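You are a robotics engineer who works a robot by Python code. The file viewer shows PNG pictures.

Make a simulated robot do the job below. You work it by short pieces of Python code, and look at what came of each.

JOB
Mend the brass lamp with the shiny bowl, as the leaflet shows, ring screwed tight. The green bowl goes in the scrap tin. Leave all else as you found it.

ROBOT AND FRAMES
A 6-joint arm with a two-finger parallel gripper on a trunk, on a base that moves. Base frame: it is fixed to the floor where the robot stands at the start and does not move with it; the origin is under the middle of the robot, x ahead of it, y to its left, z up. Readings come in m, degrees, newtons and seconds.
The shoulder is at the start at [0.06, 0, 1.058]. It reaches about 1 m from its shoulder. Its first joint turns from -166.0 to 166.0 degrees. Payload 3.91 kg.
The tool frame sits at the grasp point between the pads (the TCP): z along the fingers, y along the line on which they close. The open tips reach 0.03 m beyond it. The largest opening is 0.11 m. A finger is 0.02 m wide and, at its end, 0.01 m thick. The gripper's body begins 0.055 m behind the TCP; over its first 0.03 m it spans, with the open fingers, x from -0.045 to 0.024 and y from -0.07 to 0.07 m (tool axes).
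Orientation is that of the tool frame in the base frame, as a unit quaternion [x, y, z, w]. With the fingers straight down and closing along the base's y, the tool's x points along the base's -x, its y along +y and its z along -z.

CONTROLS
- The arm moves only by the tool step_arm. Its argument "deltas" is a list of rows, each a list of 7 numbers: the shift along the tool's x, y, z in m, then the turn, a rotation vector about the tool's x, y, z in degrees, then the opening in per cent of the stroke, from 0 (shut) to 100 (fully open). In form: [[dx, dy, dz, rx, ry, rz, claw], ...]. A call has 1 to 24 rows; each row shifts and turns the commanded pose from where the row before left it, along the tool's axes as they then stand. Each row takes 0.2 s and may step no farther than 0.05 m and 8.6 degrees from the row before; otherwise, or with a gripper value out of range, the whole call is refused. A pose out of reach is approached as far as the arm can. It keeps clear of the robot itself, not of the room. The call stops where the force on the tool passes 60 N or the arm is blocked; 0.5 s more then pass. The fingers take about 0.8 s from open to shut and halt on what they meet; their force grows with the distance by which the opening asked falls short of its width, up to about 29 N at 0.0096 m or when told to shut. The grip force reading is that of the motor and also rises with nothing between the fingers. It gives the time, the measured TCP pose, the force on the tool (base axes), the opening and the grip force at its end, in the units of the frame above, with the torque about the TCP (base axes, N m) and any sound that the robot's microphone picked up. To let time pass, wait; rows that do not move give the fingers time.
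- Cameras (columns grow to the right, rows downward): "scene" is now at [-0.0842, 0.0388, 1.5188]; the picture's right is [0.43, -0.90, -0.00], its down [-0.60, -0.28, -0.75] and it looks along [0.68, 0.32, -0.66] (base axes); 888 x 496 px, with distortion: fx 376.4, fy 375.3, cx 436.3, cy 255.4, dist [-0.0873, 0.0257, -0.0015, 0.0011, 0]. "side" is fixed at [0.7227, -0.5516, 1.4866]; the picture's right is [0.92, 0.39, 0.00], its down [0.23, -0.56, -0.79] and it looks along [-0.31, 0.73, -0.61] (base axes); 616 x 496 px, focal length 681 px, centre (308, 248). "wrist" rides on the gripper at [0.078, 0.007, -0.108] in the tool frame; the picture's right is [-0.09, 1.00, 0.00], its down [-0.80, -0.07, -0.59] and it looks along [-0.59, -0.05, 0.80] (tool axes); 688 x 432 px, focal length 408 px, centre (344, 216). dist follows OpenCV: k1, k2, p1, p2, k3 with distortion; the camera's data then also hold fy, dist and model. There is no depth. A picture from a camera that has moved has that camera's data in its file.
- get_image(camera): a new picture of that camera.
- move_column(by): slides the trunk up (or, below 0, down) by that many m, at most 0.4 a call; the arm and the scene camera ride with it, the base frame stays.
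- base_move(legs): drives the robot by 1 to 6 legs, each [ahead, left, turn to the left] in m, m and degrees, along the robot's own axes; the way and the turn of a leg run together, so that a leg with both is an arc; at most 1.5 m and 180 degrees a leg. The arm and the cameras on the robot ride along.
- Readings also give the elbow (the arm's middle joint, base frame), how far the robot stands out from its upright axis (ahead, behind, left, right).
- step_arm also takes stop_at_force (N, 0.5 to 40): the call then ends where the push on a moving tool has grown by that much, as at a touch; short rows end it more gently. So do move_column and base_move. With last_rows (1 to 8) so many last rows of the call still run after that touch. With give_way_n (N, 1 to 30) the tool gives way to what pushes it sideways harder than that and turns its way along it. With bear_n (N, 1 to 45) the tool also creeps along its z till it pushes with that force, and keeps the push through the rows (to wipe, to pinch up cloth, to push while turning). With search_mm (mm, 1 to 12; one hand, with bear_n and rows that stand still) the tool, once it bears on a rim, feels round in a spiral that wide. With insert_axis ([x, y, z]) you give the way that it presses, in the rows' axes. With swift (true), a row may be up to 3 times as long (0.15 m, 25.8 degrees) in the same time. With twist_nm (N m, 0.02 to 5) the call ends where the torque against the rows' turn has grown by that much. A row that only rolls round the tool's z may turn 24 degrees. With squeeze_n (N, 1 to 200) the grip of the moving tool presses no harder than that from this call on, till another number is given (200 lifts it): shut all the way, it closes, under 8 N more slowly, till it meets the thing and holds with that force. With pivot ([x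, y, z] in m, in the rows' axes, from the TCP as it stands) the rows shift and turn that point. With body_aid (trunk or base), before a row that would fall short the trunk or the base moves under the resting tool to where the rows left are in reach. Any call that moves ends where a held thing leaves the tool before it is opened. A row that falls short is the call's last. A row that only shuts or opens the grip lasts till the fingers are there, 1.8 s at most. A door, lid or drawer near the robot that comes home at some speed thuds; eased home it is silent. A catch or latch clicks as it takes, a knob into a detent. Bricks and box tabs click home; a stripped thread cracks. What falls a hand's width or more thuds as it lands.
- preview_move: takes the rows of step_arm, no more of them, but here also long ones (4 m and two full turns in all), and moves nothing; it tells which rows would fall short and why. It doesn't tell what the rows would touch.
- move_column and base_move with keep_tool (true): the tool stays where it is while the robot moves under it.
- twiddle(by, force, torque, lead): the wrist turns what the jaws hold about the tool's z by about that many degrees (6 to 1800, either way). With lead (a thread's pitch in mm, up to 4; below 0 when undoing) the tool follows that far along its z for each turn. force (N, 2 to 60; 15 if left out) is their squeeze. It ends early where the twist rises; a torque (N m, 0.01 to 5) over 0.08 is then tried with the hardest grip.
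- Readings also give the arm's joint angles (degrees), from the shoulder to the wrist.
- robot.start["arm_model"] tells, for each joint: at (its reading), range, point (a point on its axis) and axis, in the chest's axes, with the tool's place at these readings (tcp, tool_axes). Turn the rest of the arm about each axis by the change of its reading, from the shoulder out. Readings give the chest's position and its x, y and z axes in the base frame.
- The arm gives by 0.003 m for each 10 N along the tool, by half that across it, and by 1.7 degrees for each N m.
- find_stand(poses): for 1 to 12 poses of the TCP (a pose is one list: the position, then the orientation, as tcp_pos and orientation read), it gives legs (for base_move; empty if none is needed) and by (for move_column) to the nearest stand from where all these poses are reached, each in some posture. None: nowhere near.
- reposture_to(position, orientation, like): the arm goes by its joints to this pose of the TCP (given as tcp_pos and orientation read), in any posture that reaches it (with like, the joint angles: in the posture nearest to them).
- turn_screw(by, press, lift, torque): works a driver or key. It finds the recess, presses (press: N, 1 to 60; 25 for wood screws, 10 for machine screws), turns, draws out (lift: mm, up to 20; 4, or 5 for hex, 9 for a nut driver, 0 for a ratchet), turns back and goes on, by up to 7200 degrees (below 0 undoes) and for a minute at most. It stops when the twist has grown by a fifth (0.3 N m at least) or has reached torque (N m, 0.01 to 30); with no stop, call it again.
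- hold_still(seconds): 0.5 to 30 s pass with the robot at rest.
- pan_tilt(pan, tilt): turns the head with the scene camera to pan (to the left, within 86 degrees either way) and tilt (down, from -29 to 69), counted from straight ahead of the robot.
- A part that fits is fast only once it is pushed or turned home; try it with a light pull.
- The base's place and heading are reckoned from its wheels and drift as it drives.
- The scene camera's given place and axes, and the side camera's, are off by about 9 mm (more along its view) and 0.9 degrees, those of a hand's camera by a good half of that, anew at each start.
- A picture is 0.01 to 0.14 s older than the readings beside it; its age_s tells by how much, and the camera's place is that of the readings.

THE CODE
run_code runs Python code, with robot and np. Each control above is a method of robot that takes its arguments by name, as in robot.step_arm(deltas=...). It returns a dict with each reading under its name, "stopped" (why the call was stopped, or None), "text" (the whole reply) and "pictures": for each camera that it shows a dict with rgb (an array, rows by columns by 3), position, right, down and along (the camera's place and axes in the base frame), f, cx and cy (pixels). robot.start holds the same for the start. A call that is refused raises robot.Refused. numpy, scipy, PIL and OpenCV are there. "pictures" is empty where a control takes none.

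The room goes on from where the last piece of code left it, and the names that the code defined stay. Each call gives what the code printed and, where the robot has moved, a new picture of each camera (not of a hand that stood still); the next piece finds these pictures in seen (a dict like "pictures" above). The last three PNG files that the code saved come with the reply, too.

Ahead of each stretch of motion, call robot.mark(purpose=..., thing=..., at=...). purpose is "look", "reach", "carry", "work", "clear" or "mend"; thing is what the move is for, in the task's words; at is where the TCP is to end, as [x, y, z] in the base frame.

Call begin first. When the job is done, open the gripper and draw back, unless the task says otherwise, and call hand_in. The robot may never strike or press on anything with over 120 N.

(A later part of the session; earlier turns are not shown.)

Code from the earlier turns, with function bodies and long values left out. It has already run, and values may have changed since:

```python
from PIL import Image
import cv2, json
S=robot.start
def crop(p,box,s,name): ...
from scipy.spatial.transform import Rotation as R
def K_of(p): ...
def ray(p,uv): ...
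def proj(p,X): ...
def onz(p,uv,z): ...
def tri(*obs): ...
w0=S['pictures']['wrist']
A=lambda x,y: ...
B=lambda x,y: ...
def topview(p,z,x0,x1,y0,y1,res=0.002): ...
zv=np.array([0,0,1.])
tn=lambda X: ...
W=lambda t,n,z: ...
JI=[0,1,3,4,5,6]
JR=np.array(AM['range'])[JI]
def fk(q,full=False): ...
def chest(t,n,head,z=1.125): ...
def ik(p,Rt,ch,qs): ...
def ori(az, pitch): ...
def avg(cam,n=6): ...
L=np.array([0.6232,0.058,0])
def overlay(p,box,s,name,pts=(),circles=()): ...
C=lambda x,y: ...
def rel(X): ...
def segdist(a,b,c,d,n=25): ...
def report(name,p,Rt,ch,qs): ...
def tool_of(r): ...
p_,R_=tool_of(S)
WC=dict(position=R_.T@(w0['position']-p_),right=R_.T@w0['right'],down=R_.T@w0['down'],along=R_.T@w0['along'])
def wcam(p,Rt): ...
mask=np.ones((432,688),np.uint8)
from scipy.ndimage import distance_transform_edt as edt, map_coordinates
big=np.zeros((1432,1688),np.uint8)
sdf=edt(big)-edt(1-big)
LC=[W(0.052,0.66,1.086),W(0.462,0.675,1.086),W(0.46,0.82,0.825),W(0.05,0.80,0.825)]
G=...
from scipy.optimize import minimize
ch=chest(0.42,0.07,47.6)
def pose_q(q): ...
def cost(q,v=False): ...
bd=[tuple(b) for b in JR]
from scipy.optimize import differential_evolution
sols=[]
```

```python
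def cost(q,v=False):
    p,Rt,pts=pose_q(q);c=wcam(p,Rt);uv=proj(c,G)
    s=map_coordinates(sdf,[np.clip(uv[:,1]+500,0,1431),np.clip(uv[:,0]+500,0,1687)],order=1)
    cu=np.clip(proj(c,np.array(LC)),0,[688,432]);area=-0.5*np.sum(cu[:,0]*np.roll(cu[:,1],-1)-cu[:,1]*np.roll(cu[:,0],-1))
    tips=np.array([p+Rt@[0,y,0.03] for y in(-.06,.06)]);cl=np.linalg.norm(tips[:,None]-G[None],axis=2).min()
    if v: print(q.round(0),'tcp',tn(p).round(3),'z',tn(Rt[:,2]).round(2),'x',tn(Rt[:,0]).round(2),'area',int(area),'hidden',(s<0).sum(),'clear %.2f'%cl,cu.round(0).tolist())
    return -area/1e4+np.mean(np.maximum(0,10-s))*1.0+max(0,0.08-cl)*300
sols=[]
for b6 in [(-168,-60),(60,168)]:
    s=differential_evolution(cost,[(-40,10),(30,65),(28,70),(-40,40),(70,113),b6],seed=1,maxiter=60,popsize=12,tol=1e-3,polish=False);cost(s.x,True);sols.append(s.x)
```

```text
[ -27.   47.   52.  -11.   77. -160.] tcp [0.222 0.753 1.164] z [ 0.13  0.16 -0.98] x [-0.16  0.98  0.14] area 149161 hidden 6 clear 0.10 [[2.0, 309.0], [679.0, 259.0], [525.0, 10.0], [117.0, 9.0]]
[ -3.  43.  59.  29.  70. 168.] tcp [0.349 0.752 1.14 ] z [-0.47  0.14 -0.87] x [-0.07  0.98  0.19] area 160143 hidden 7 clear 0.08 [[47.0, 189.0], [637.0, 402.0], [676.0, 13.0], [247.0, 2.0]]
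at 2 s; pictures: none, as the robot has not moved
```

```python
goal=W(0.43,0.06,0)[:2];th=np.radians(47.6)
V=np.array([[np.sin(th),-(1-np.cos(th))],[1-np.cos(th),np.sin(th)]])/th
leg=np.linalg.solve(V,goal);print(goal,leg)
robot.mark(purpose='reach',thing='brass lamp',at=W(0.724,0.46,1.137).tolist())
r=robot.move_column(by=0.06)
r=robot.base_move(legs=[[float(leg[0]),float(leg[1]),47.6]]);print(r['text'])
robot.mark(purpose='look',thing='brass lamp',at=r['tcp_pos'])
r=robot.pan_tilt(pan=-5,tilt=47)
print(r['text'])
```

```text
[ 0.358  -0.2457] [ 0.2351 -0.3801]
time: 6.0
tcp_pos: [0.8449, -0.1483, 1.1359]
orientation: [-0.407, 0.914, 0.0, 0.0]
force: [-0.2, 0.1, 1.0]
wrist_torque: [0.03, 0.0, 0.01]
opening: 0.1097
grip_force: 0.0
joint angles: [32.5, 24.4, 0.0, 88.9, 0.0, 66.8, -32.5]
elbow: [0.5271, -0.1657, 1.5298]
trunk travel left (down, up): [-0.532, 0.008]
robot x, y, heading: [0.3564, -0.2427, 48.0]
stands out: [0.488, 0.28, 0.28, 0.364]
chest position: [0.3596, -0.2483, 1.1177]
chest axes: [[0.6692, 0.7431, -0.0001], [-0.7431, 0.6692, 0.0005], [0.0004, -0.0002, 1.0]]
head pan, tilt: [-60.1, 50.0]
time: 7.7
tcp_pos: [0.8452, -0.1482, 1.1357]
orientation: [-0.407, 0.914, 0.0, -0.001]
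force: [0.3, -0.1, 0.0]
wrist_torque: [0.03, 0.04, -0.04]
opening: 0.1097
grip_force: 0.0
joint angles: [32.6, 24.4, 0.0, 88.8, 0.0, 66.9, -32.6]
elbow: [0.5271, -0.1657, 1.5298]
trunk travel left (down, up): [-0.532, 0.008]
robot x, y, heading: [0.3565, -0.2427, 48.0]
stands out: [0.489, 0.28, 0.28, 0.364]
chest position: [0.3615, -0.249, 1.1171]
chest axes: [[0.6694, 0.7429, -0.0006], [-0.7429, 0.6694, 0.0008], [0.001, -0.0001, 1.0]]
head pan, tilt: [-4.9, 46.9]
at 8 s; pictures: scene, wrist, side
```

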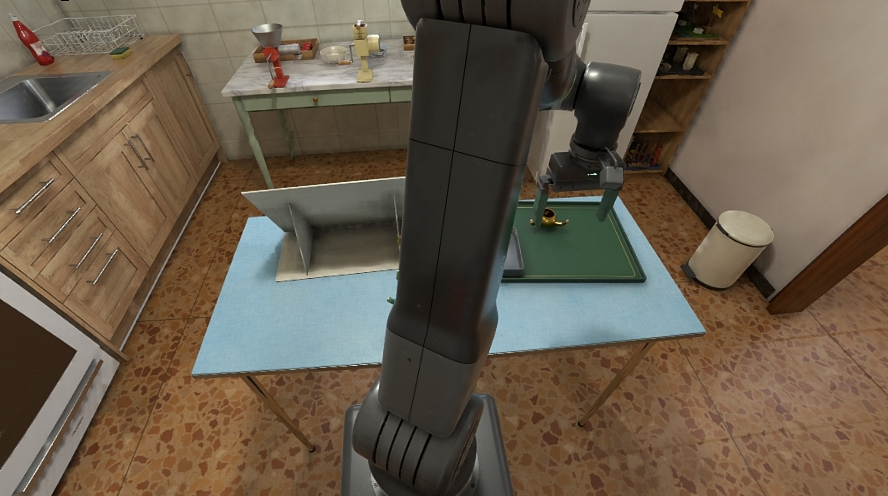

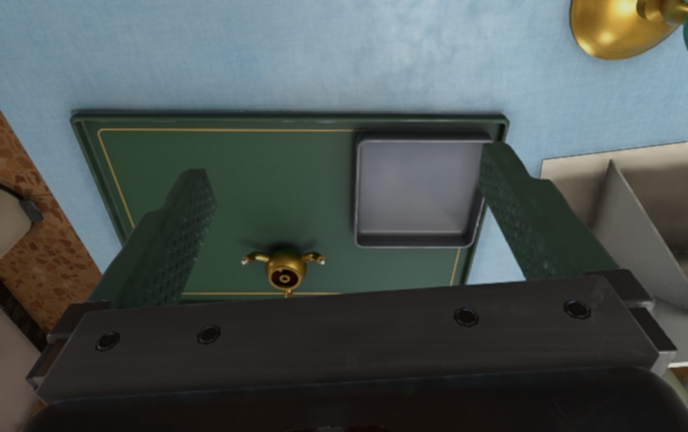

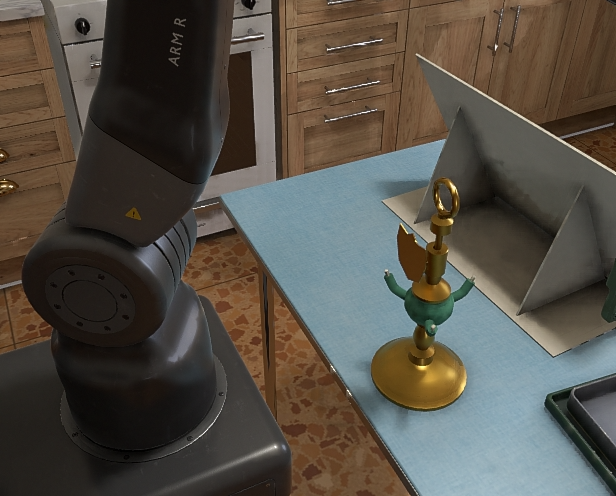

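```python
from scipy.interpolate import PchipInterpolator
SH={}
cur=r
def snap(name,cams=('wrist','side','scene'),n=3):
    d={c:avg(c,n) for c in cams};d['r']=cur;SH[name]=d;return d
g=robot.get_image(camera='wrist');print(g.keys(),g['text'])
snap('stand')
def CH(): return np.array(cur['chest position']),np.array(cur['chest axes']).T
def QN(): return np.array(cur['joint angles'])[JI]
def plan(wps,v=0.04,w=7.5,claw0=None,blend=0.04,start=None,ease=True):
    # wps: list of (pos,R,claw); straight legs, rounded corners, eased ends
    p0,Rs=tool_of(cur) if start is None else start
    P=[p0]+[np.array(a[0],float) for a in wps];Rr=[Rs]+[a[1] for a in wps]
    Cc=[wps[0][2] if claw0 is None else claw0]+[a[2] for a in wps]
    rv=[R.from_matrix(Rr[i].T@Rr[i+1]).as_rotvec() for i in range(len(wps))]
    vs=[a[3] if len(a)>3 else v for a in wps]
    T=np.array([max(np.linalg.norm(P[i+1]-P[i])/vs[i],np.degrees(np.linalg.norm(rv[i]))/w,0.3) for i in range(len(wps))])
    Tc=np.r_[0,np.cumsum(T)];b=1.6 if ease else 1e-3
    N=int(np.ceil(Tc[-1]+b-1e-2));out=[]
    for tt in np.linspace(0,Tc[-1]+b,N+1)[1:]:
        ss=np.linspace(tt-b,tt,41)
        fr=[np.clip((ss-Tc[i])/T[i],0,1).mean() for i in range(len(T))]
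        p=P[0]+sum(f*(P[i+1]-P[i]) for i,f in enumerate(fr));Rm=Rr[0]
        for f,x in zip(fr,rv): Rm=Rm@R.from_rotvec(f*x).as_matrix()
        out.append((p,Rm,Cc[0]+sum(f*(Cc[i+1]-Cc[i]) for i,f in enumerate(fr))))
    rows=[];pp,Rp=p0,Rs
    for p,Rm,c in out:
        rows.append([*map(float,Rp.T@(p-pp)),*map(float,np.degrees(R.from_matrix(Rp.T@Rm).as_rotvec())),float(np.clip(c,0,100))]);pp,Rp=p,Rm
    return rows,out
def check(out,every=3):
    q=QN()
    for i,(p,Rm,c) in enumerate(out):
        q,e_=ik(p,Rm,CH(),q)
        if i%every==0 or e_>0.01 or i==len(out)-1: print(i,tn(p).round(3),q.round(0),'%.3f'%e_)
def show(r):
    p,Rt=tool_of(r)
    print('stop:',r['stopped'],'| t',r['time'],'tcp(t,n,z)',tn(p),'z',tn(Rt[:,2]).round(3),'y',tn(Rt[:,1]).round(3),'F',tn(np.array(r['force'])).round(1),'M',r['wrist_torque'],'open',r['opening'],'grip',r['grip_force'],'q',r['joint angles'],'chest z',r['chest position'][2])
    for l in r['text'].split('\n'):
        if l.split(':')[0] not in S and l.strip(): print('   ',l)
def run(rows,**kw):
    global cur
    for i in range(0,len(rows),24):
        cur=robot.step_arm(deltas=rows[i:i+24],**kw)
        if cur['stopped']: break
    show(cur);return cur
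def go(purpose,thing,wps,v=0.04,w=7.5,claw0=None,ease=True,**kw):
    rows,out=plan(wps,v,w,claw0,ease=ease)
    robot.mark(purpose=purpose,thing=thing,at=[float(x) for x in wps[-1][0]])
    return run(rows,**kw)
ch=CH()
for n_,z_,pi in [(0.77,1.20,85),(0.78,1.19,88),(0.79,1.2,83),(0.76,1.18,90)]:
    q,e_=ik(W(0.245,n_,z_),ori(88,pi),ch,sols[0]);print(e_);cost(q,True)
wps=[(W(0.6,0.56,1.21),ori(-45,90),100),(W(0.245,0.77,1.20),ori(88,85),100)]
rows,out=plan(wps,w=8.4);print(len(rows));check(out)
print(robot.preview_move(deltas=rows[:24])['text'])
```

```text
dict_keys(['stopped', 'text', 'taken', 'pictures']) taken
1.3400502137545475e-10
[ -22.   50.   37.   -2.   88. -156.] tcp [0.245 0.77  1.2  ] z [ 0.    0.09 -1.  ] x [0.03 1.   0.09] area 115111 hidden 14 clear 0.13 [[106.0, 287.0], [688.0, 215.0], [555.0, 0.0], [171.0, 33.0]]
1.1021633776746071e-14
[ -21.   53.   32.   -1.   93. -156.] tcp [0.245 0.78  1.19 ] z [ 0.    0.03 -1.  ] x [0.03 1.   0.03] area 122754 hidden 15 clear 0.13 [[106.0, 295.0], [688.0, 225.0], [563.0, 0.0], [164.0, 26.0]]
1.391178730772641e-14
[ -22.   52.   34.   -3.   88. -156.] tcp [0.245 0.79  1.2  ] z [ 0.    0.12 -0.99] x [0.03 0.99 0.12] area 120044 hidden 11 clear 0.15 [[116.0, 316.0], [688.0, 248.0], [550.0, 0.0], [180.0, 65.0]]
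2.306417351964596e-13
[ -22.   51.   37.    0.   91. -156.] tcp [0.245 0.76  1.18 ] z [-0.  0. -1.] x [ 0.03  1.   -0.  ] area 123868 hidden 22 clear 0.11 [[86.0, 278.0], [688.0, 200.0], [576.0, 0.0], [149.0, 0.0]]
23
0 [0.717 0.466 1.14 ] [ 31.  24.  88.  -0.  67. -34.] 0.000
3 [0.65 0.52 1.18] [ 21.  23.  84.  -0.  74. -47.] 0.000
6 [0.582 0.571 1.209] [ 11.  24.  77.  -0.  79. -62.] 0.000
9 [0.515 0.61  1.208] [  2.  26.  74.  -1.  79. -78.] 0.000
12 [0.449 0.649 1.206] [ -6.  30.  69.  -2.  79. -95.] 0.000
15 [0.382 0.689 1.204] [ -12.   35.   62.   -2.   80. -114.] 0.000
18 [0.316 0.728 1.202] [ -17.   41.   52.   -2.   83. -133.] 0.000
21 [0.252 0.766 1.2  ] [ -22.   49.   39.   -2.   88. -153.] 0.000
22 [0.245 0.77  1.2  ] [ -22.   50.   37.   -2.   88. -156.] 0.000
every row is in reach
at 8 s; pictures: scene, wrist, side
```

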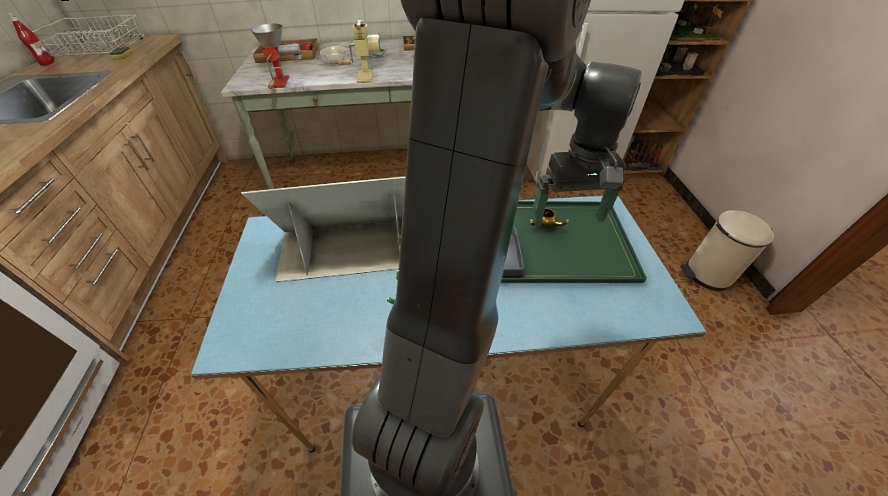

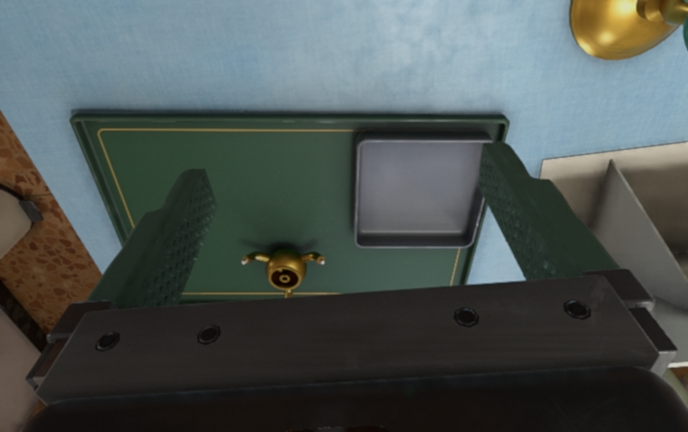

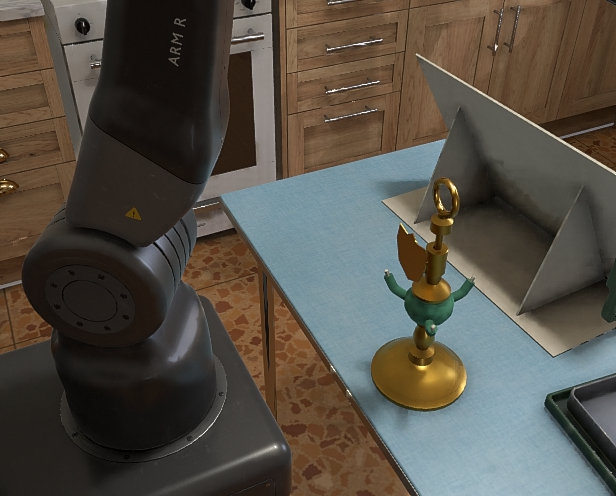

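```python
tgt=(W(0.26,0.78,1.19),ori(91,82),100)
q,e_=ik(tgt[0],tgt[1],ch,sols[0]);print(e_);cost(q,True)
go('look','leaflet',[(W(0.6,0.56,1.21),ori(-45,90),100),tgt],w=8.4)
d=snap('leaf',n=5)
Image.fromarray(d['wrist']['rgb'][::-1,::-1]).resize((1720,1080),Image.LANCZOS).save('a.png')
```

```text
8.471633395871447e-13
[ -21.   49.   41.   -3.   83. -160.] tcp [0.26 0.78 1.19] z [-0.    0.14 -0.99] x [-0.02  0.99  0.14] area 127444 hidden 6 clear 0.14 [[68.0, 310.0], [671.0, 264.0], [539.0, 5.0], [161.0, 54.0]]
stop: None | t 13.6 tcp(t,n,z) [0.2598 0.7817 1.1899] z [ 0.003  0.144 -0.99 ] y [1.    0.018 0.006] F [-0.1  0.7  0.7] M [-0.03, 0.0, -0.03] open 0.1097 grip 0.1 q [-20.6, 48.6, 0.0, 41.1, -3.0, 82.7, -159.9] chest z 1.1176
    joints allow a turn about the tool's z of: [330.0, -10.0]
at 14 s; pictures: scene, wrist, side, a.png
```

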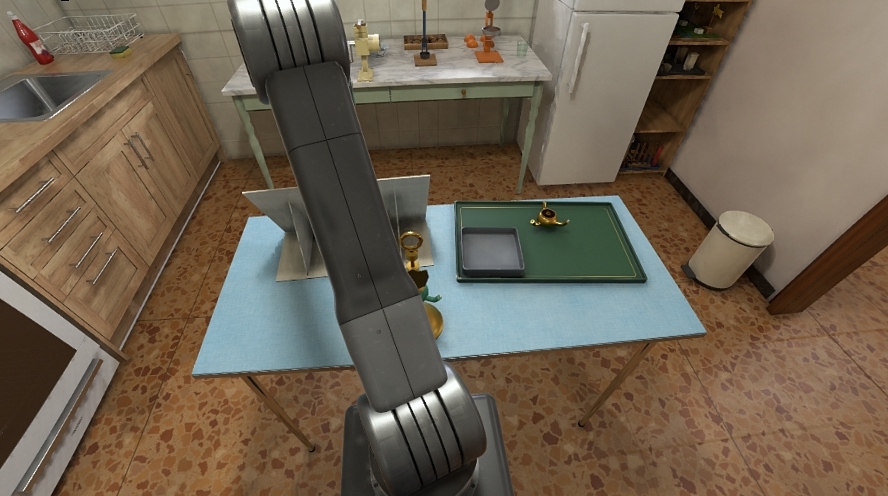

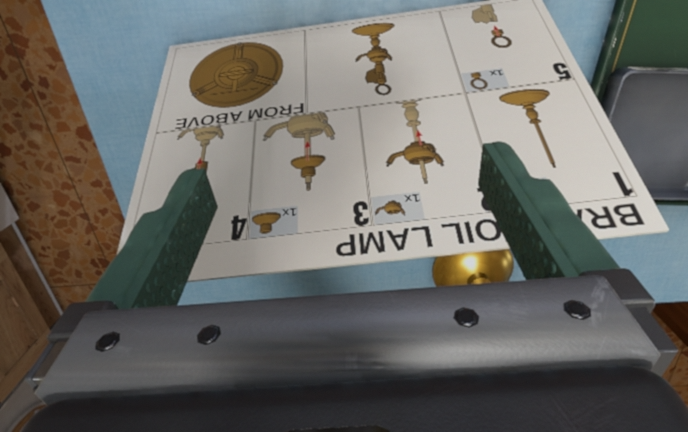

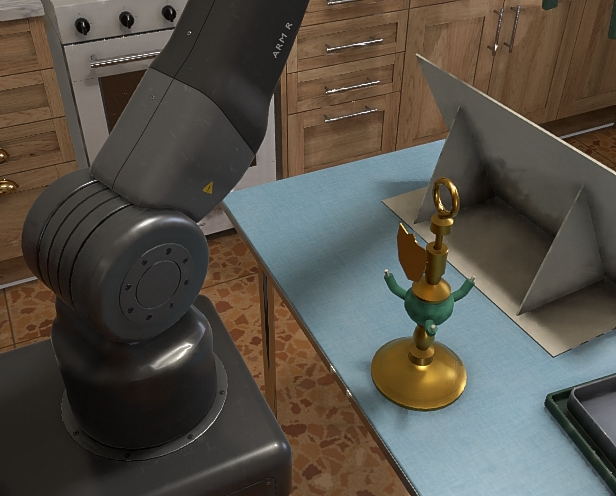

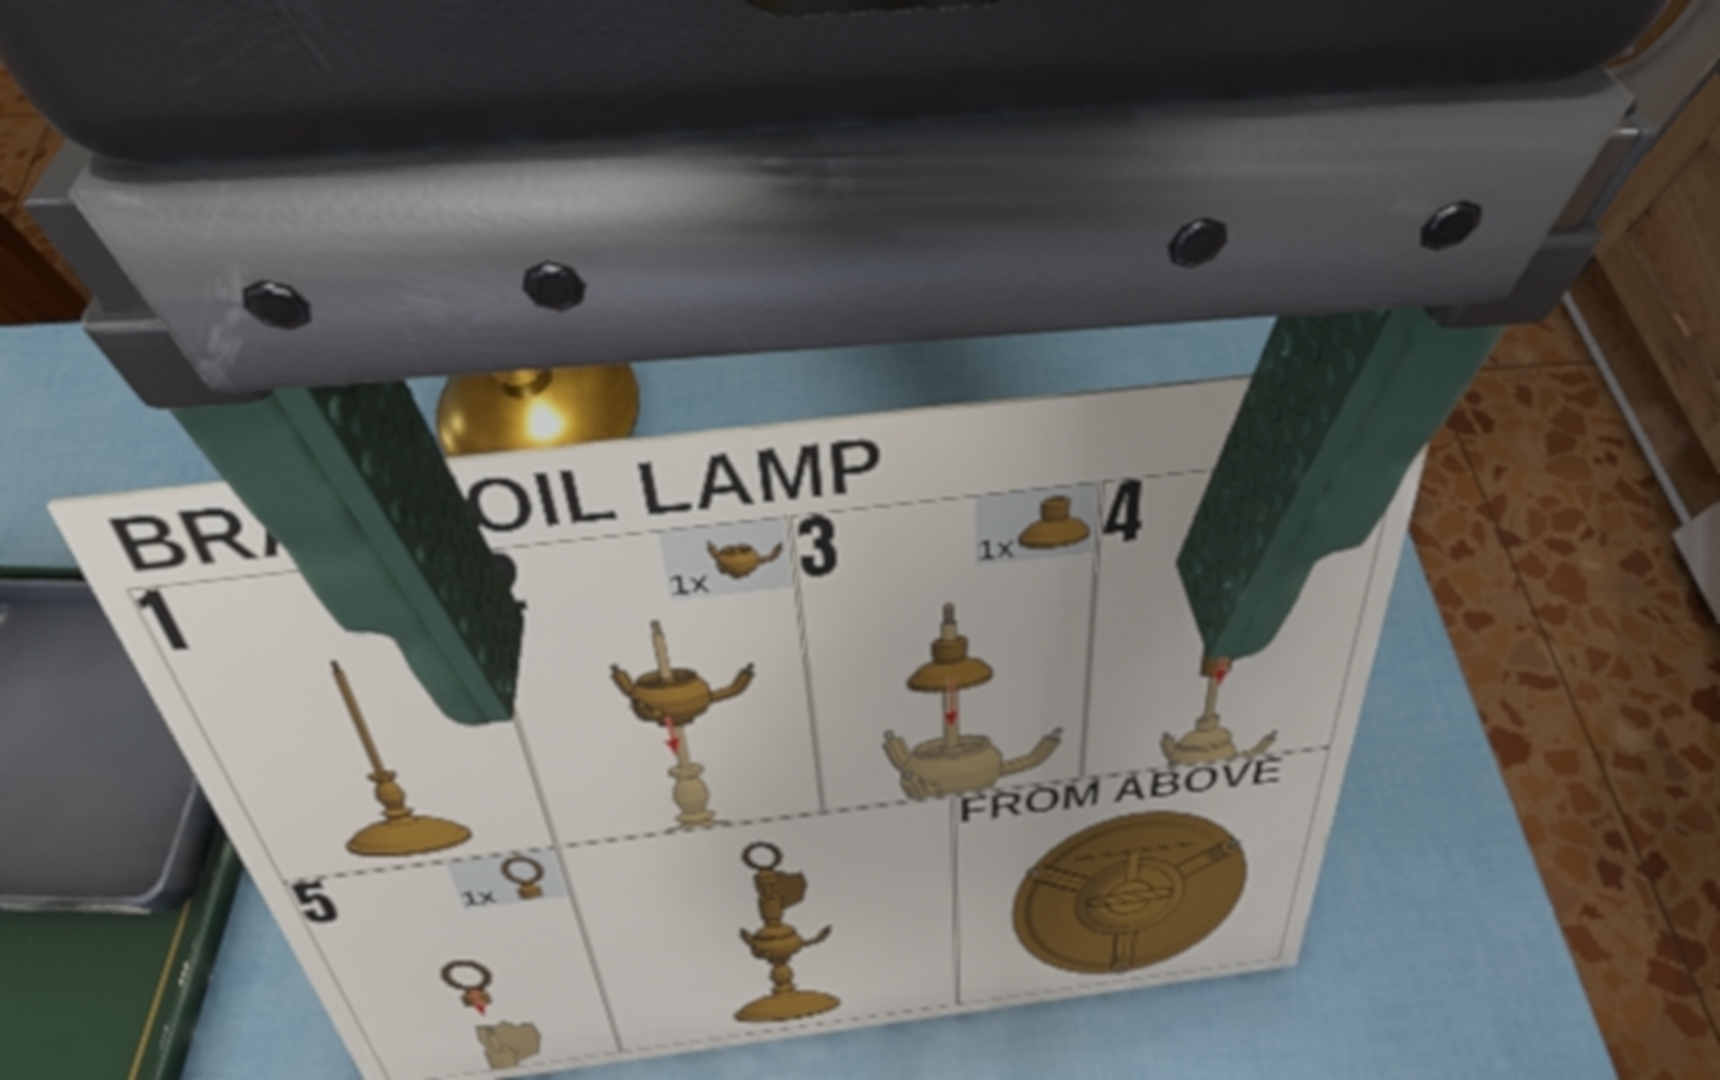

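```python
im=SH['leaf']['wrist']['rgb'][::-1,::-1]
src=np.float32([(50,500),(1445,358),(1296,964),(378,1105)])/2.5
H=cv2.getPerspectiveTransform(src,np.float32([(0,0),(1680,0),(1680,1188),(0,1188)]))
Image.fromarray(cv2.warpPerspective(np.ascontiguousarray(im),H,(1680,1188),flags=cv2.INTER_CUBIC)).save('a.png')
crop(SH['leaf']['scene'],(390,190,660,350),5,'b.png')
crop(SH['stand']['wrist'],(225,225,345,310),9,'c.png')
```

```text
at 14 s; pictures: a.png, b.png, c.png
```

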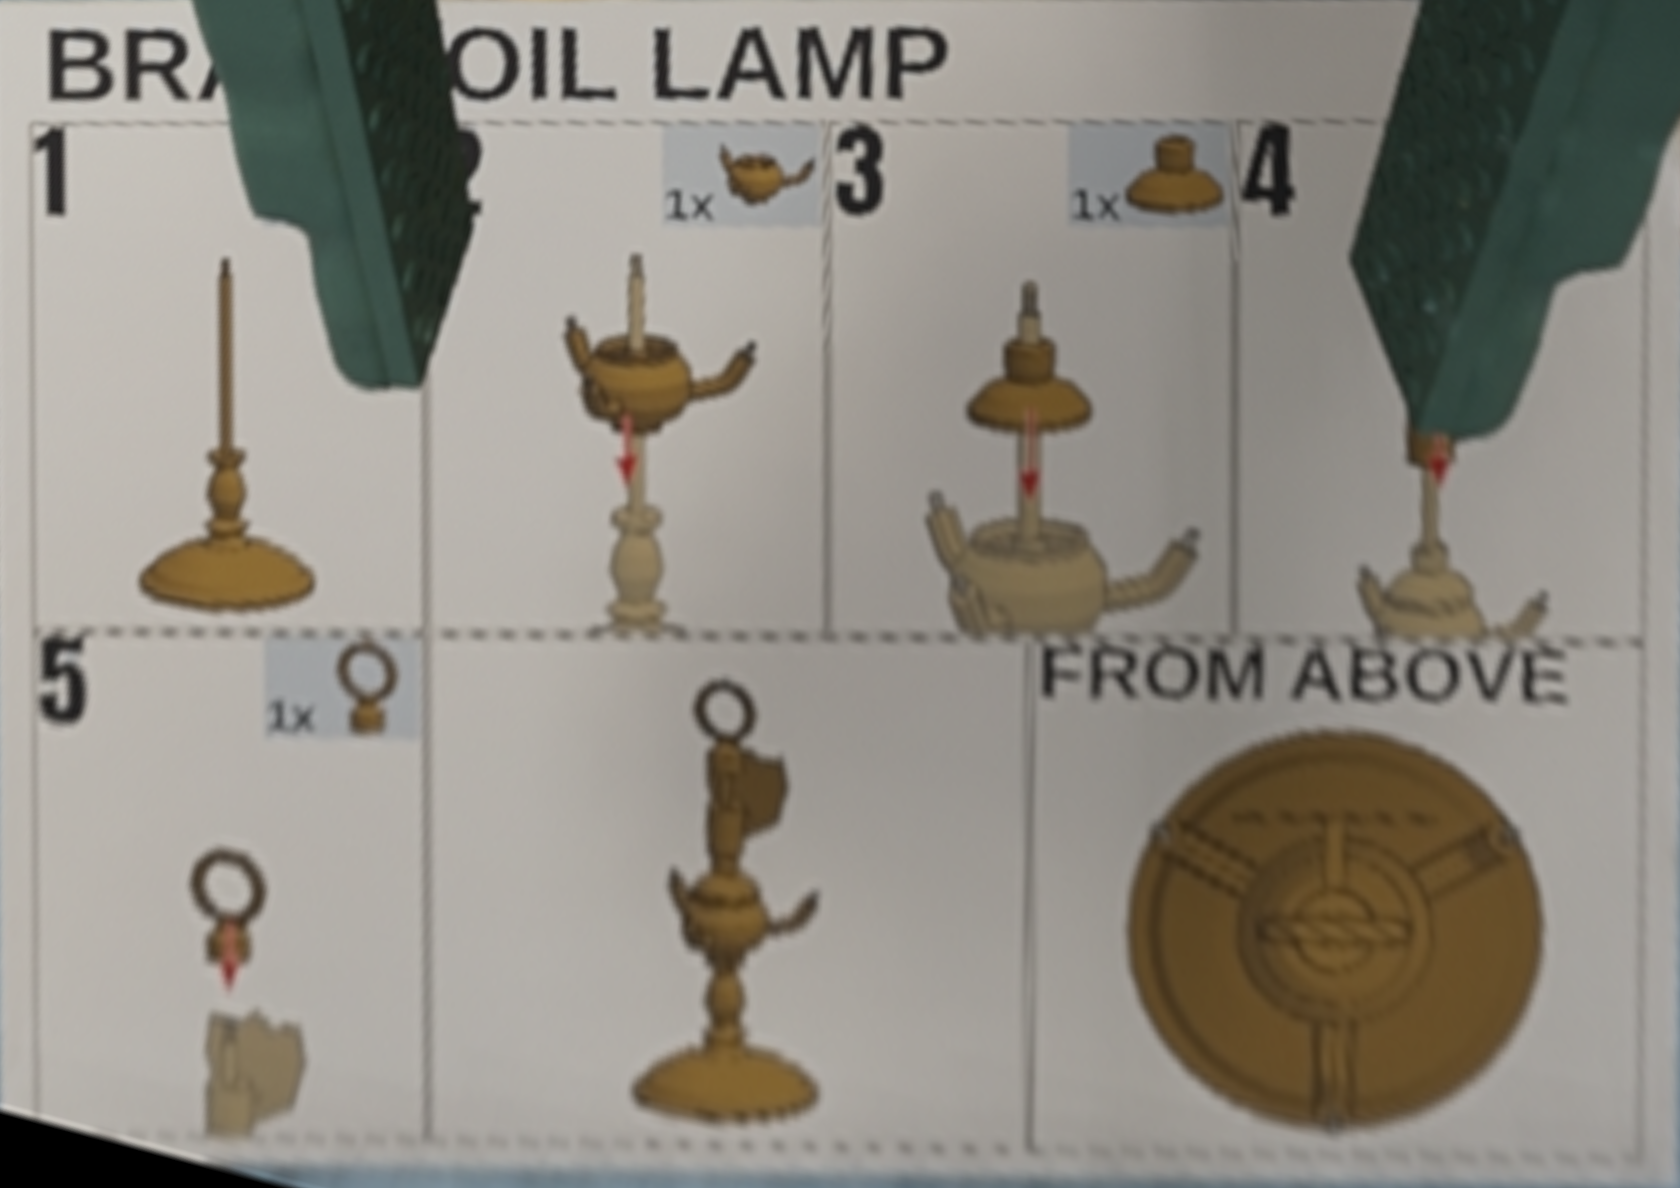

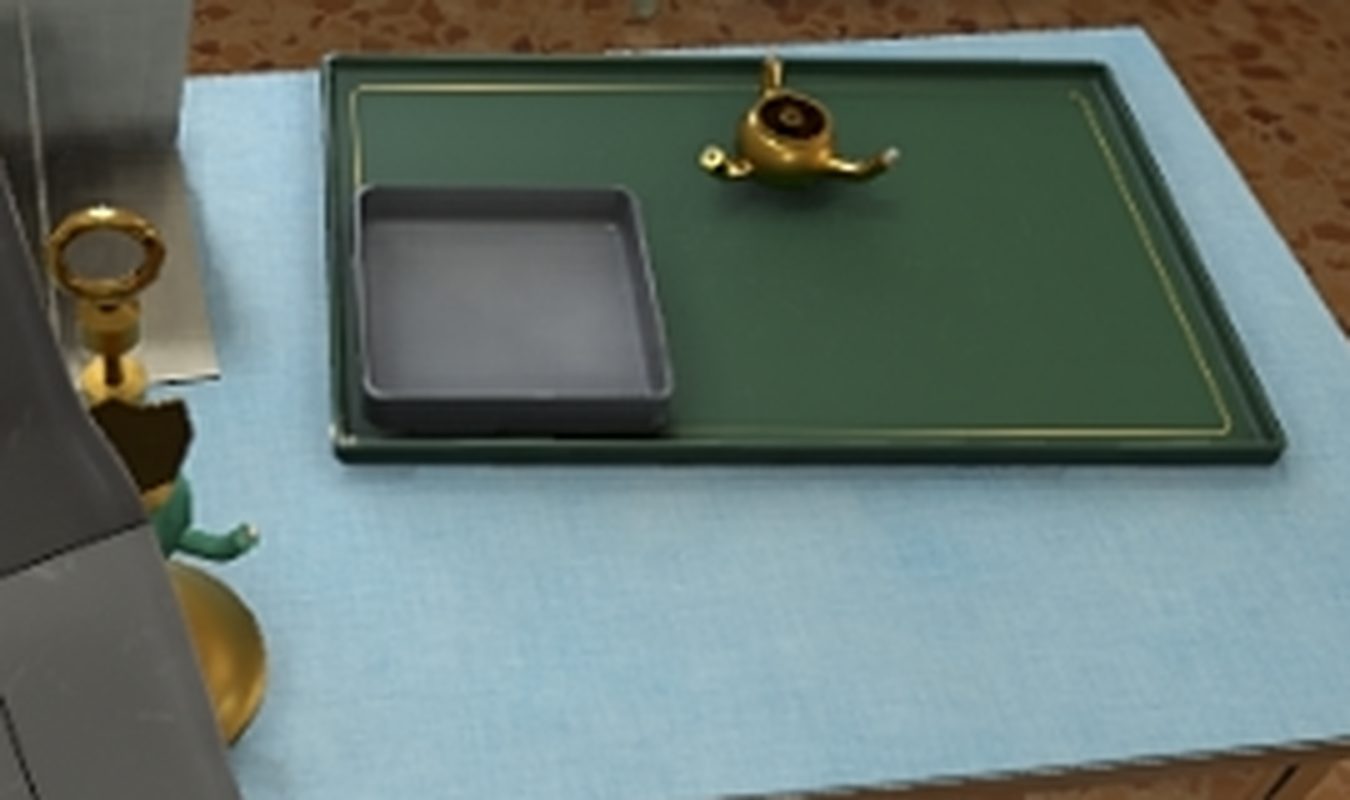

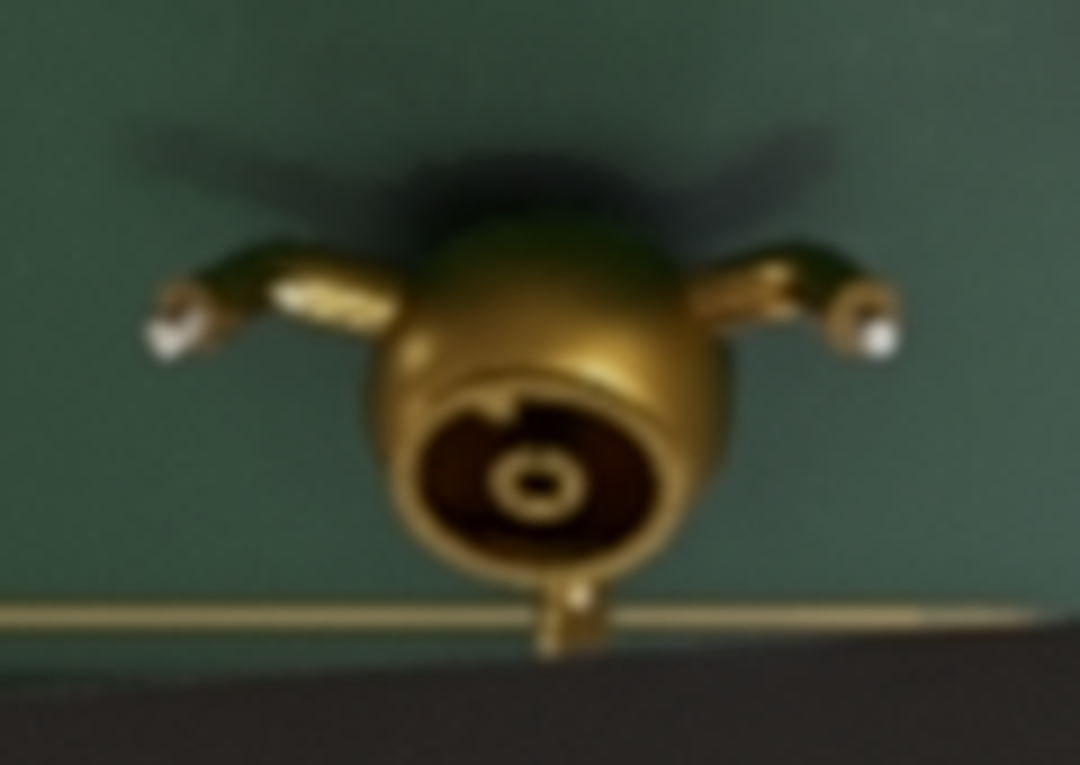

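```python
pre=L+zv*1.175
robot.mark(purpose='reach',thing='ring',at=pre.tolist())
rows,out=plan([(W(0.295,0.735,1.19),ori(75,84),55),(pre,ori(0,90),55)],claw0=100,w=7.5)
print(len(rows));run(rows[:3]);d=snap('leaf2',n=3)
Image.fromarray(d['wrist']['rgb'][::-1,::-1]).resize((1376,864),Image.LANCZOS).save('a.png')
go('reach','ring',[(pre,ori(0,90),55)])
d=snap('ring_pre',n=4)
crop(d['wrist'],(194,0,494,300),4,'b.png')
for k,d in SH.items():
    p_,R_=tool_of(d['r']);w=d['wrist'];print(k,R_.T@(w['position']-p_),R_.T@w['along'],R_.T@w['right'])
```

```text
14
stop: None | t 14.7 tcp(t,n,z) [0.294  0.7321 1.1916] z [ 0.028  0.1   -0.995] y [ 0.967 -0.253  0.001] F [ 0.2 -1.   0.9] M [-0.01, -0.01, -0.01] open 0.0651 grip 0.1 q [-19.4, 41.6, 0.0, 53.2, -3.4, 80.2, -145.0] chest z 1.1176
    joints allow a turn about the tool's z of: [310.0, -20.0]
stop: None | t 18.2 tcp(t,n,z) [0.4171 0.4622 1.1728] z [-0.005  0.002 -1.   ] y [-0.003 -1.    -0.002] F [-0.8  0.5 -0.1] M [0.02, -0.02, -0.01] open 0.0601 grip 0.0 q [-12.9, 8.6, 0.0, 101.5, 0.3, 69.7, -76.8] chest z 1.1179
    joints allow a turn about the tool's z of: [250.0, -90.0]
stand [ 0.0779  0.0051 -0.1077] [-0.5919 -0.0521  0.8043] [-0.0885  0.9961 -0.0006]
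leaf [ 0.0766  0.0083 -0.1082] [-0.5933 -0.0529  0.8033] [-0.0886  0.9961  0.0001]
leaf2 [ 0.0788  0.0086 -0.108 ] [-0.5909 -0.0566  0.8048] [-0.0908  0.9959  0.0034]
ring_pre [ 0.0792  0.0073 -0.1096] [-0.5931 -0.0511  0.8036] [-0.0872  0.9962 -0.001 ]
at 18 s; pictures: scene, wrist, side, a.png, b.png
```

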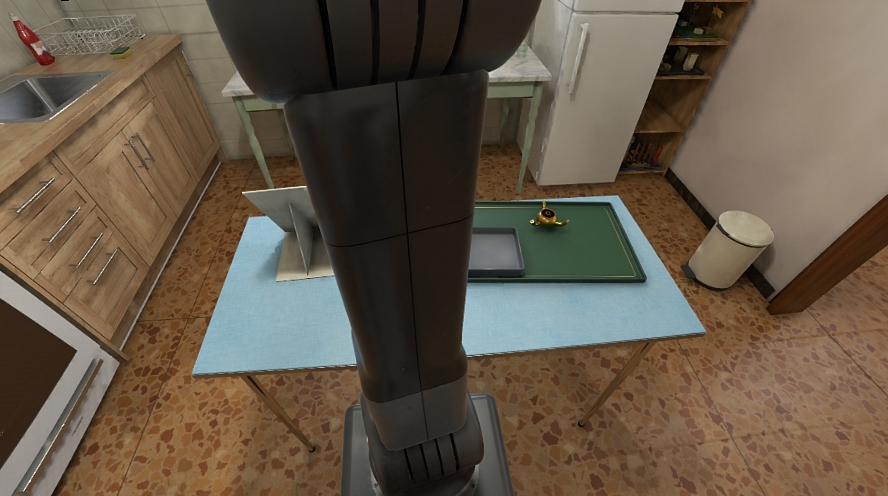

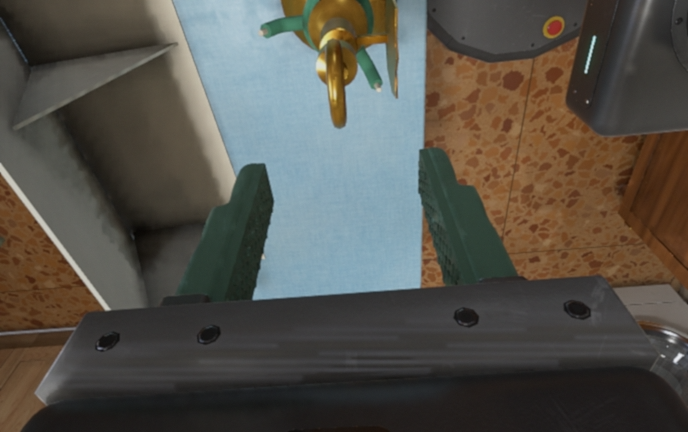

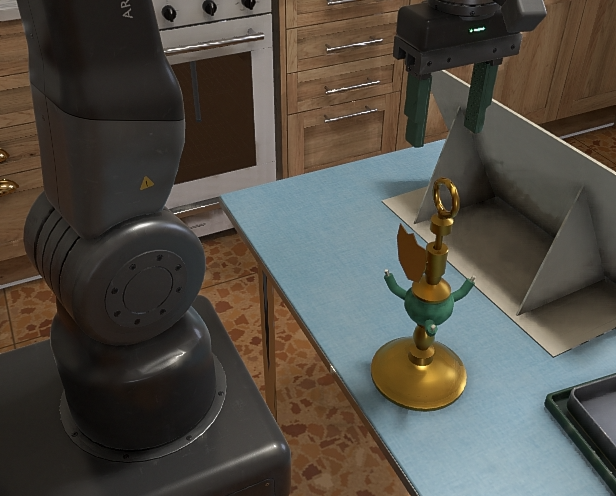

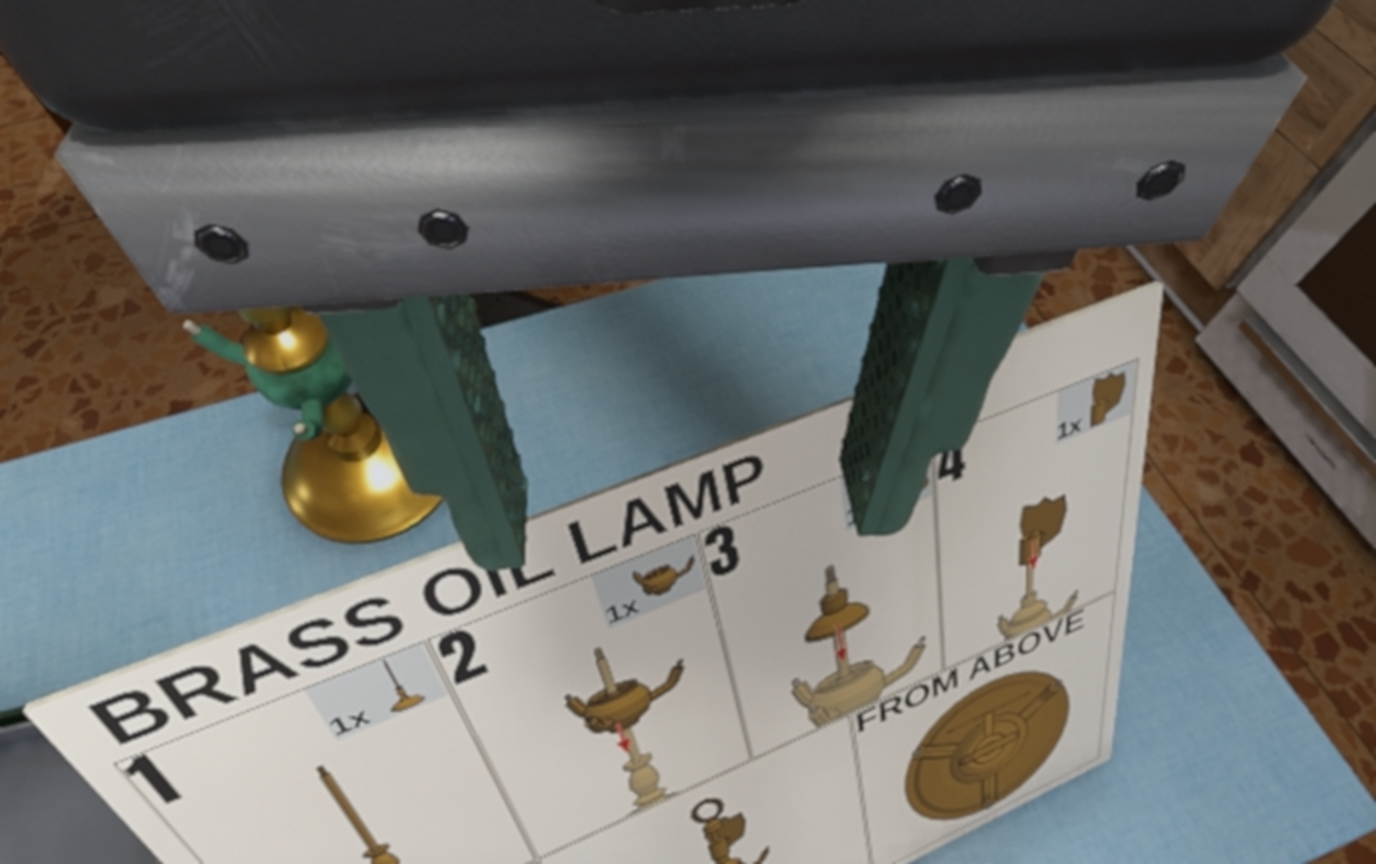

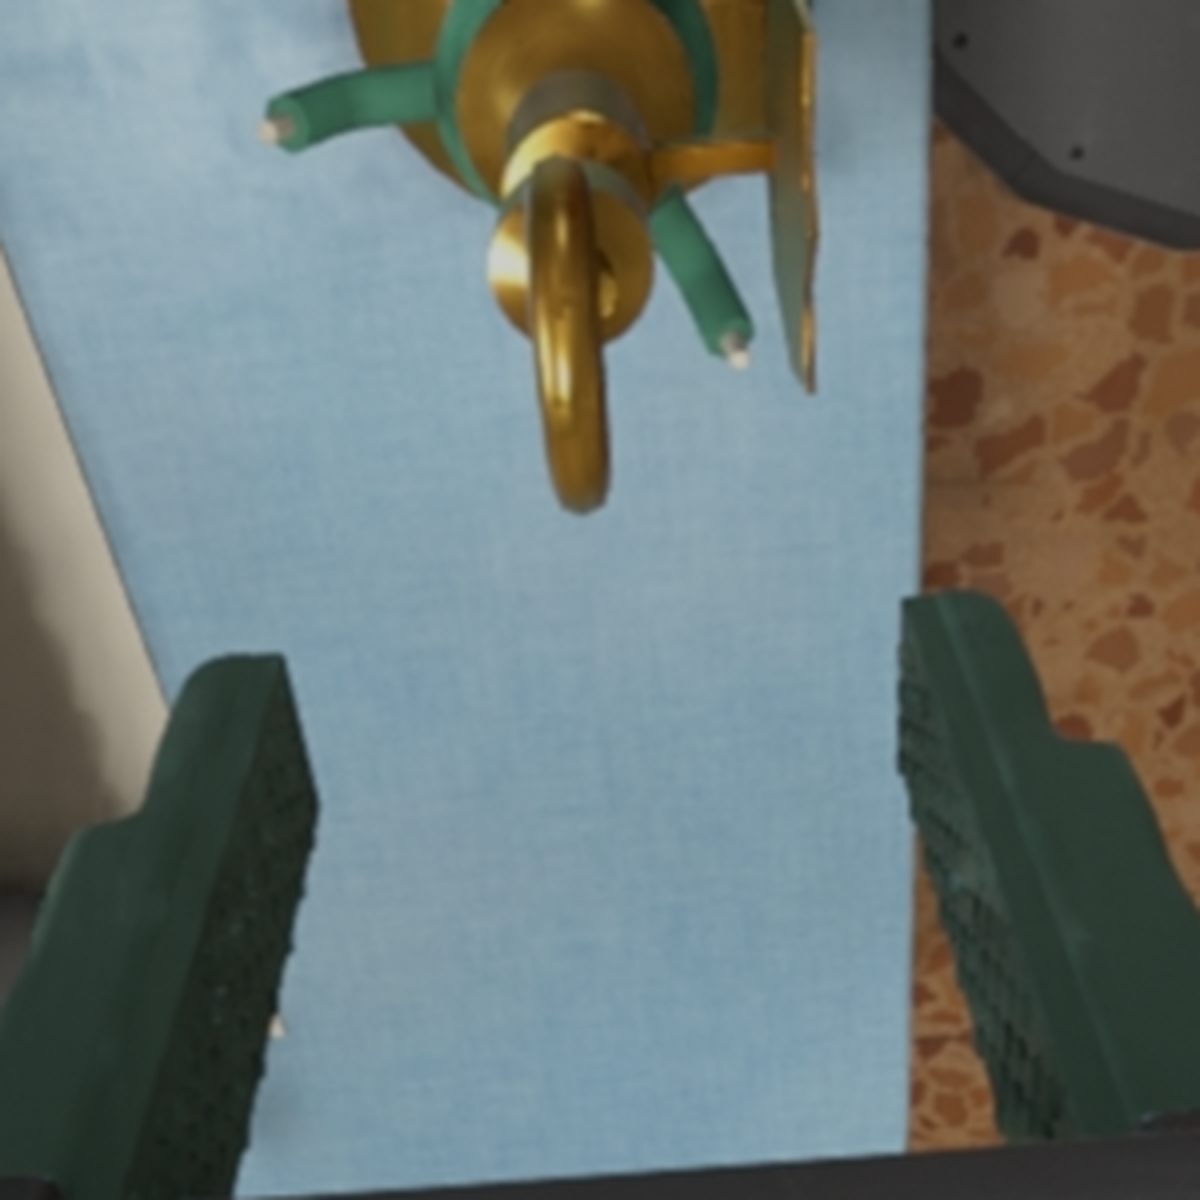

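```python
Ms=[];Ps=[]
for k,d in SH.items():
    p_,R_=tool_of(d['r']);w=d['wrist'];Ms.append(R_.T@np.stack([w['right'],w['down'],w['along']],1))
RWC=R.from_matrix(np.array(Ms)).mean().as_matrix();PWC=np.array([0.078,0.007,-0.108]);print(RWC)
def tool_cam(w):
    Rt=R.from_matrix(np.stack([w['right'],w['down'],w['along']],1)@RWC.T).as_matrix();return w['position']-Rt@PWC,Rt
chm=(np.mean([d['r']['chest position'] for d in SH.values()],0),R.from_matrix(np.array([np.array(d['r']['chest axes']).T for d in SH.values()])).mean().as_matrix())
for k,d in SH.items():
    p_,R_=tool_of(d['r']);pc,Rc=tool_cam(d['wrist']);a,b=fk(np.array(d['r']['joint angles'])[JI])
    print(k,'read',tn(p_),'cam',tn(pc),'fk',tn(chm[1]@a+chm[0]),'chest',d['r']['chest position'],d['r']['robot x, y, heading'],d['scene']['position'])
    print('    z:',tn(R_[:,2]),tn(Rc[:,2]),tn((chm[1]@b)[:,2]),' y:',tn(R_[:,1]),tn(Rc[:,1]),tn((chm[1]@b)[:,1]))
print(tn(pre))
for i in range(3): print(robot.get_image(camera='wrist')['pictures']['wrist']['position'])
print(cur['pictures'].keys(), [cur['pictures'][k]['position'] for k in cur['pictures']], seen['wrist']['position'])
print(cur['text'])
```

```text
[[-0.0888 -0.8008 -0.5923]
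 [ 0.9961 -0.0711 -0.0532]
 [ 0.0005 -0.5947  0.804 ]]
stand read [0.724  0.4606 1.1357] cam [0.7258 0.4606 1.1353] fk [0.7224 0.4605 1.1373] chest [0.3615, -0.249, 1.1171] [0.3565, -0.2427, 48.0] [ 0.3122 -0.3139  1.569 ]
    z: [-0.0008 -0.0018 -1.    ] [-0.0019 -0.0023 -1.    ] [ 0.0001 -0.0019 -1.    ]  y: [-1.     -0.0072  0.0008] [-1.     -0.0075  0.0019] [-1.     -0.0069 -0.0001]
leaf read [0.2598 0.7817 1.1899] cam [0.2612 0.7802 1.1899] fk [0.2594 0.7796 1.1915] chest [0.3604, -0.245, 1.1176] [0.3565, -0.2427, 48.0] [ 0.3115 -0.3111  1.5691]
    z: [ 0.0033  0.144  -0.9896] [ 0.0036  0.1428 -0.9897] [ 0.0021  0.1417 -0.9899]  y: [0.9998 0.0182 0.006 ] [0.9998 0.0183 0.0063] [0.9998 0.0185 0.0048]
leaf2 read [0.294  0.7321 1.1916] cam [0.2954 0.7328 1.1916] fk [0.2934 0.7309 1.1921] chest [0.3605, -0.2449, 1.1176] [0.3565, -0.2427, 48.0] [ 0.3116 -0.311   1.5691]
    z: [ 0.0277  0.0999 -0.9946] [ 0.0254  0.1022 -0.9944] [ 0.0265  0.1016 -0.9945]  y: [ 0.9673 -0.2535  0.0015] [ 0.9669 -0.2551 -0.0015] [ 0.967  -0.2549 -0.0003]
ring_pre read [0.4171 0.4622 1.1728] cam [0.4182 0.4616 1.1745] fk [0.4163 0.4626 1.1741] chest [0.3596, -0.2472, 1.1179] [0.3565, -0.2427, 48.0] [ 0.3108 -0.3132  1.569 ]
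    z: [-0.0052  0.0023 -1.    ] [-0.006   0.0009 -1.    ] [-0.0045  0.0019 -1.    ]  y: [-0.0027 -1.     -0.0023] [-0.0011 -1.     -0.0009] [-0.0002 -1.     -0.0019]
[0.421  0.4631 1.175 ]
[0.6733 0.0005 1.282 ]
[0.6733 0.0005 1.282 ]
[0.6733 0.0005 1.282 ]
dict_keys([]) [] [0.6733 0.0005 1.282 ]
time: 18.2
tcp_pos: [0.6197, 0.06, 1.1728]
orientation: [0.932, -0.363, -0.002, -0.002]
force: [-0.3, 0.9, -0.1]
wrist_torque: [0.02, -0.02, -0.01]
opening: 0.0601
grip_force: 0.0
joint angles: [-12.9, 8.6, 0.0, 101.5, 0.3, 69.7, -76.8]
elbow: [0.4085, -0.191, 1.551]
joints allow a turn about the tool's z of: [250.0, -90.0]
trunk travel left (down, up): [-0.532, 0.008]
robot x, y, heading: [0.3565, -0.2427, 48.0]
stands out: [0.459, 0.28, 0.28, 0.28]
chest position: [0.3596, -0.2472, 1.1179]
chest axes: [[0.6694, 0.7429, -0.0003], [-0.7429, 0.6694, -0.0001], [0.0001, 0.0003, 1.0]]
head pan, tilt: [-4.9, 46.9]
at 18 s; pictures: none, as the robot has not moved
```

```python
def wtool(P=None,Rm=None):
    P=PWC if P is None else P;Rm=RWC if Rm is None else Rm
    return dict(position=P,right=Rm[:,0],down=Rm[:,1],along=Rm[:,2],f=407.6,cx=344,cy=216)
for o in (0.1097,0.0651,0.0601):
    print(o,proj(wtool(),[[x,y*o/2,0.03] for y in(-1,1) for x in (.01,-.01)]).round(1).tolist())
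def gcrop(p,box,s,step=10,gamma=1.0):
    im=Image.fromarray(p['rgb']).crop(box).resize(((box[2]-box[0])*s,(box[3]-box[1])*s),Image.BICUBIC)
    im=((np.array(im)/255.)**gamma*255).astype(np.uint8)
    for x in range(-(-box[0]//step)*step,box[2],step):
        cv2.putText(im,str(x),((x-box[0])*s+2,10),cv2.FONT_HERSHEY_SIMPLEX,0.35,(255,255,0),1)
        for y in range(-(-box[1]//step)*step,box[3],step):
            cv2.drawMarker(im,((x-box[0])*s,(y-box[1])*s),(255,0,0),cv2.MARKER_CROSS,5,1)
    for y in range(-(-box[1]//step)*step,box[3],step):
        cv2.putText(im,str(y),(2,(y-box[1])*s-2),cv2.FONT_HERSHEY_SIMPLEX,0.35,(255,255,0),1)
    return im
def save(name,*ims,vert=False):
    ax=0 if vert else 1;m=max(i.shape[1-ax] for i in ims)
    ims=[np.pad(i,((0,0 if vert else m-i.shape[0]),(0,m-i.shape[1] if vert else 0),(0,0))) for i in ims]
    Image.fromarray(np.concatenate(ims,ax)).save(name)
w1=SH['leaf']['wrist'];w2=SH['ring_pre']['wrist']
save('a.png',gcrop(w1,(130,155,230,315),7,gamma=.7),gcrop(w1,(465,130,565,290),7,gamma=.7))
save('b.png',gcrop(w2,(195,150,295,310),7,gamma=.7),gcrop(w2,(405,140,505,300),7,gamma=.7))
save('c.png',gcrop(SH['ring_pre']['side'],(385,30,525,160),8,gamma=.7))
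print(tn(out[2][0]))
```

```text
0.1097 [[197.6, 154.8], [212.4, 198.4], [491.4, 131.0], [485.0, 177.9]]
0.0651 [[255.5, 150.1], [266.2, 194.3], [429.8, 136.0], [428.0, 182.2]]
0.0601 [[262.0, 149.5], [272.3, 193.9], [423.0, 136.5], [421.7, 182.7]]
[0.2941 0.734  1.1897]
at 18 s; pictures: a.png, b.png, c.png
```

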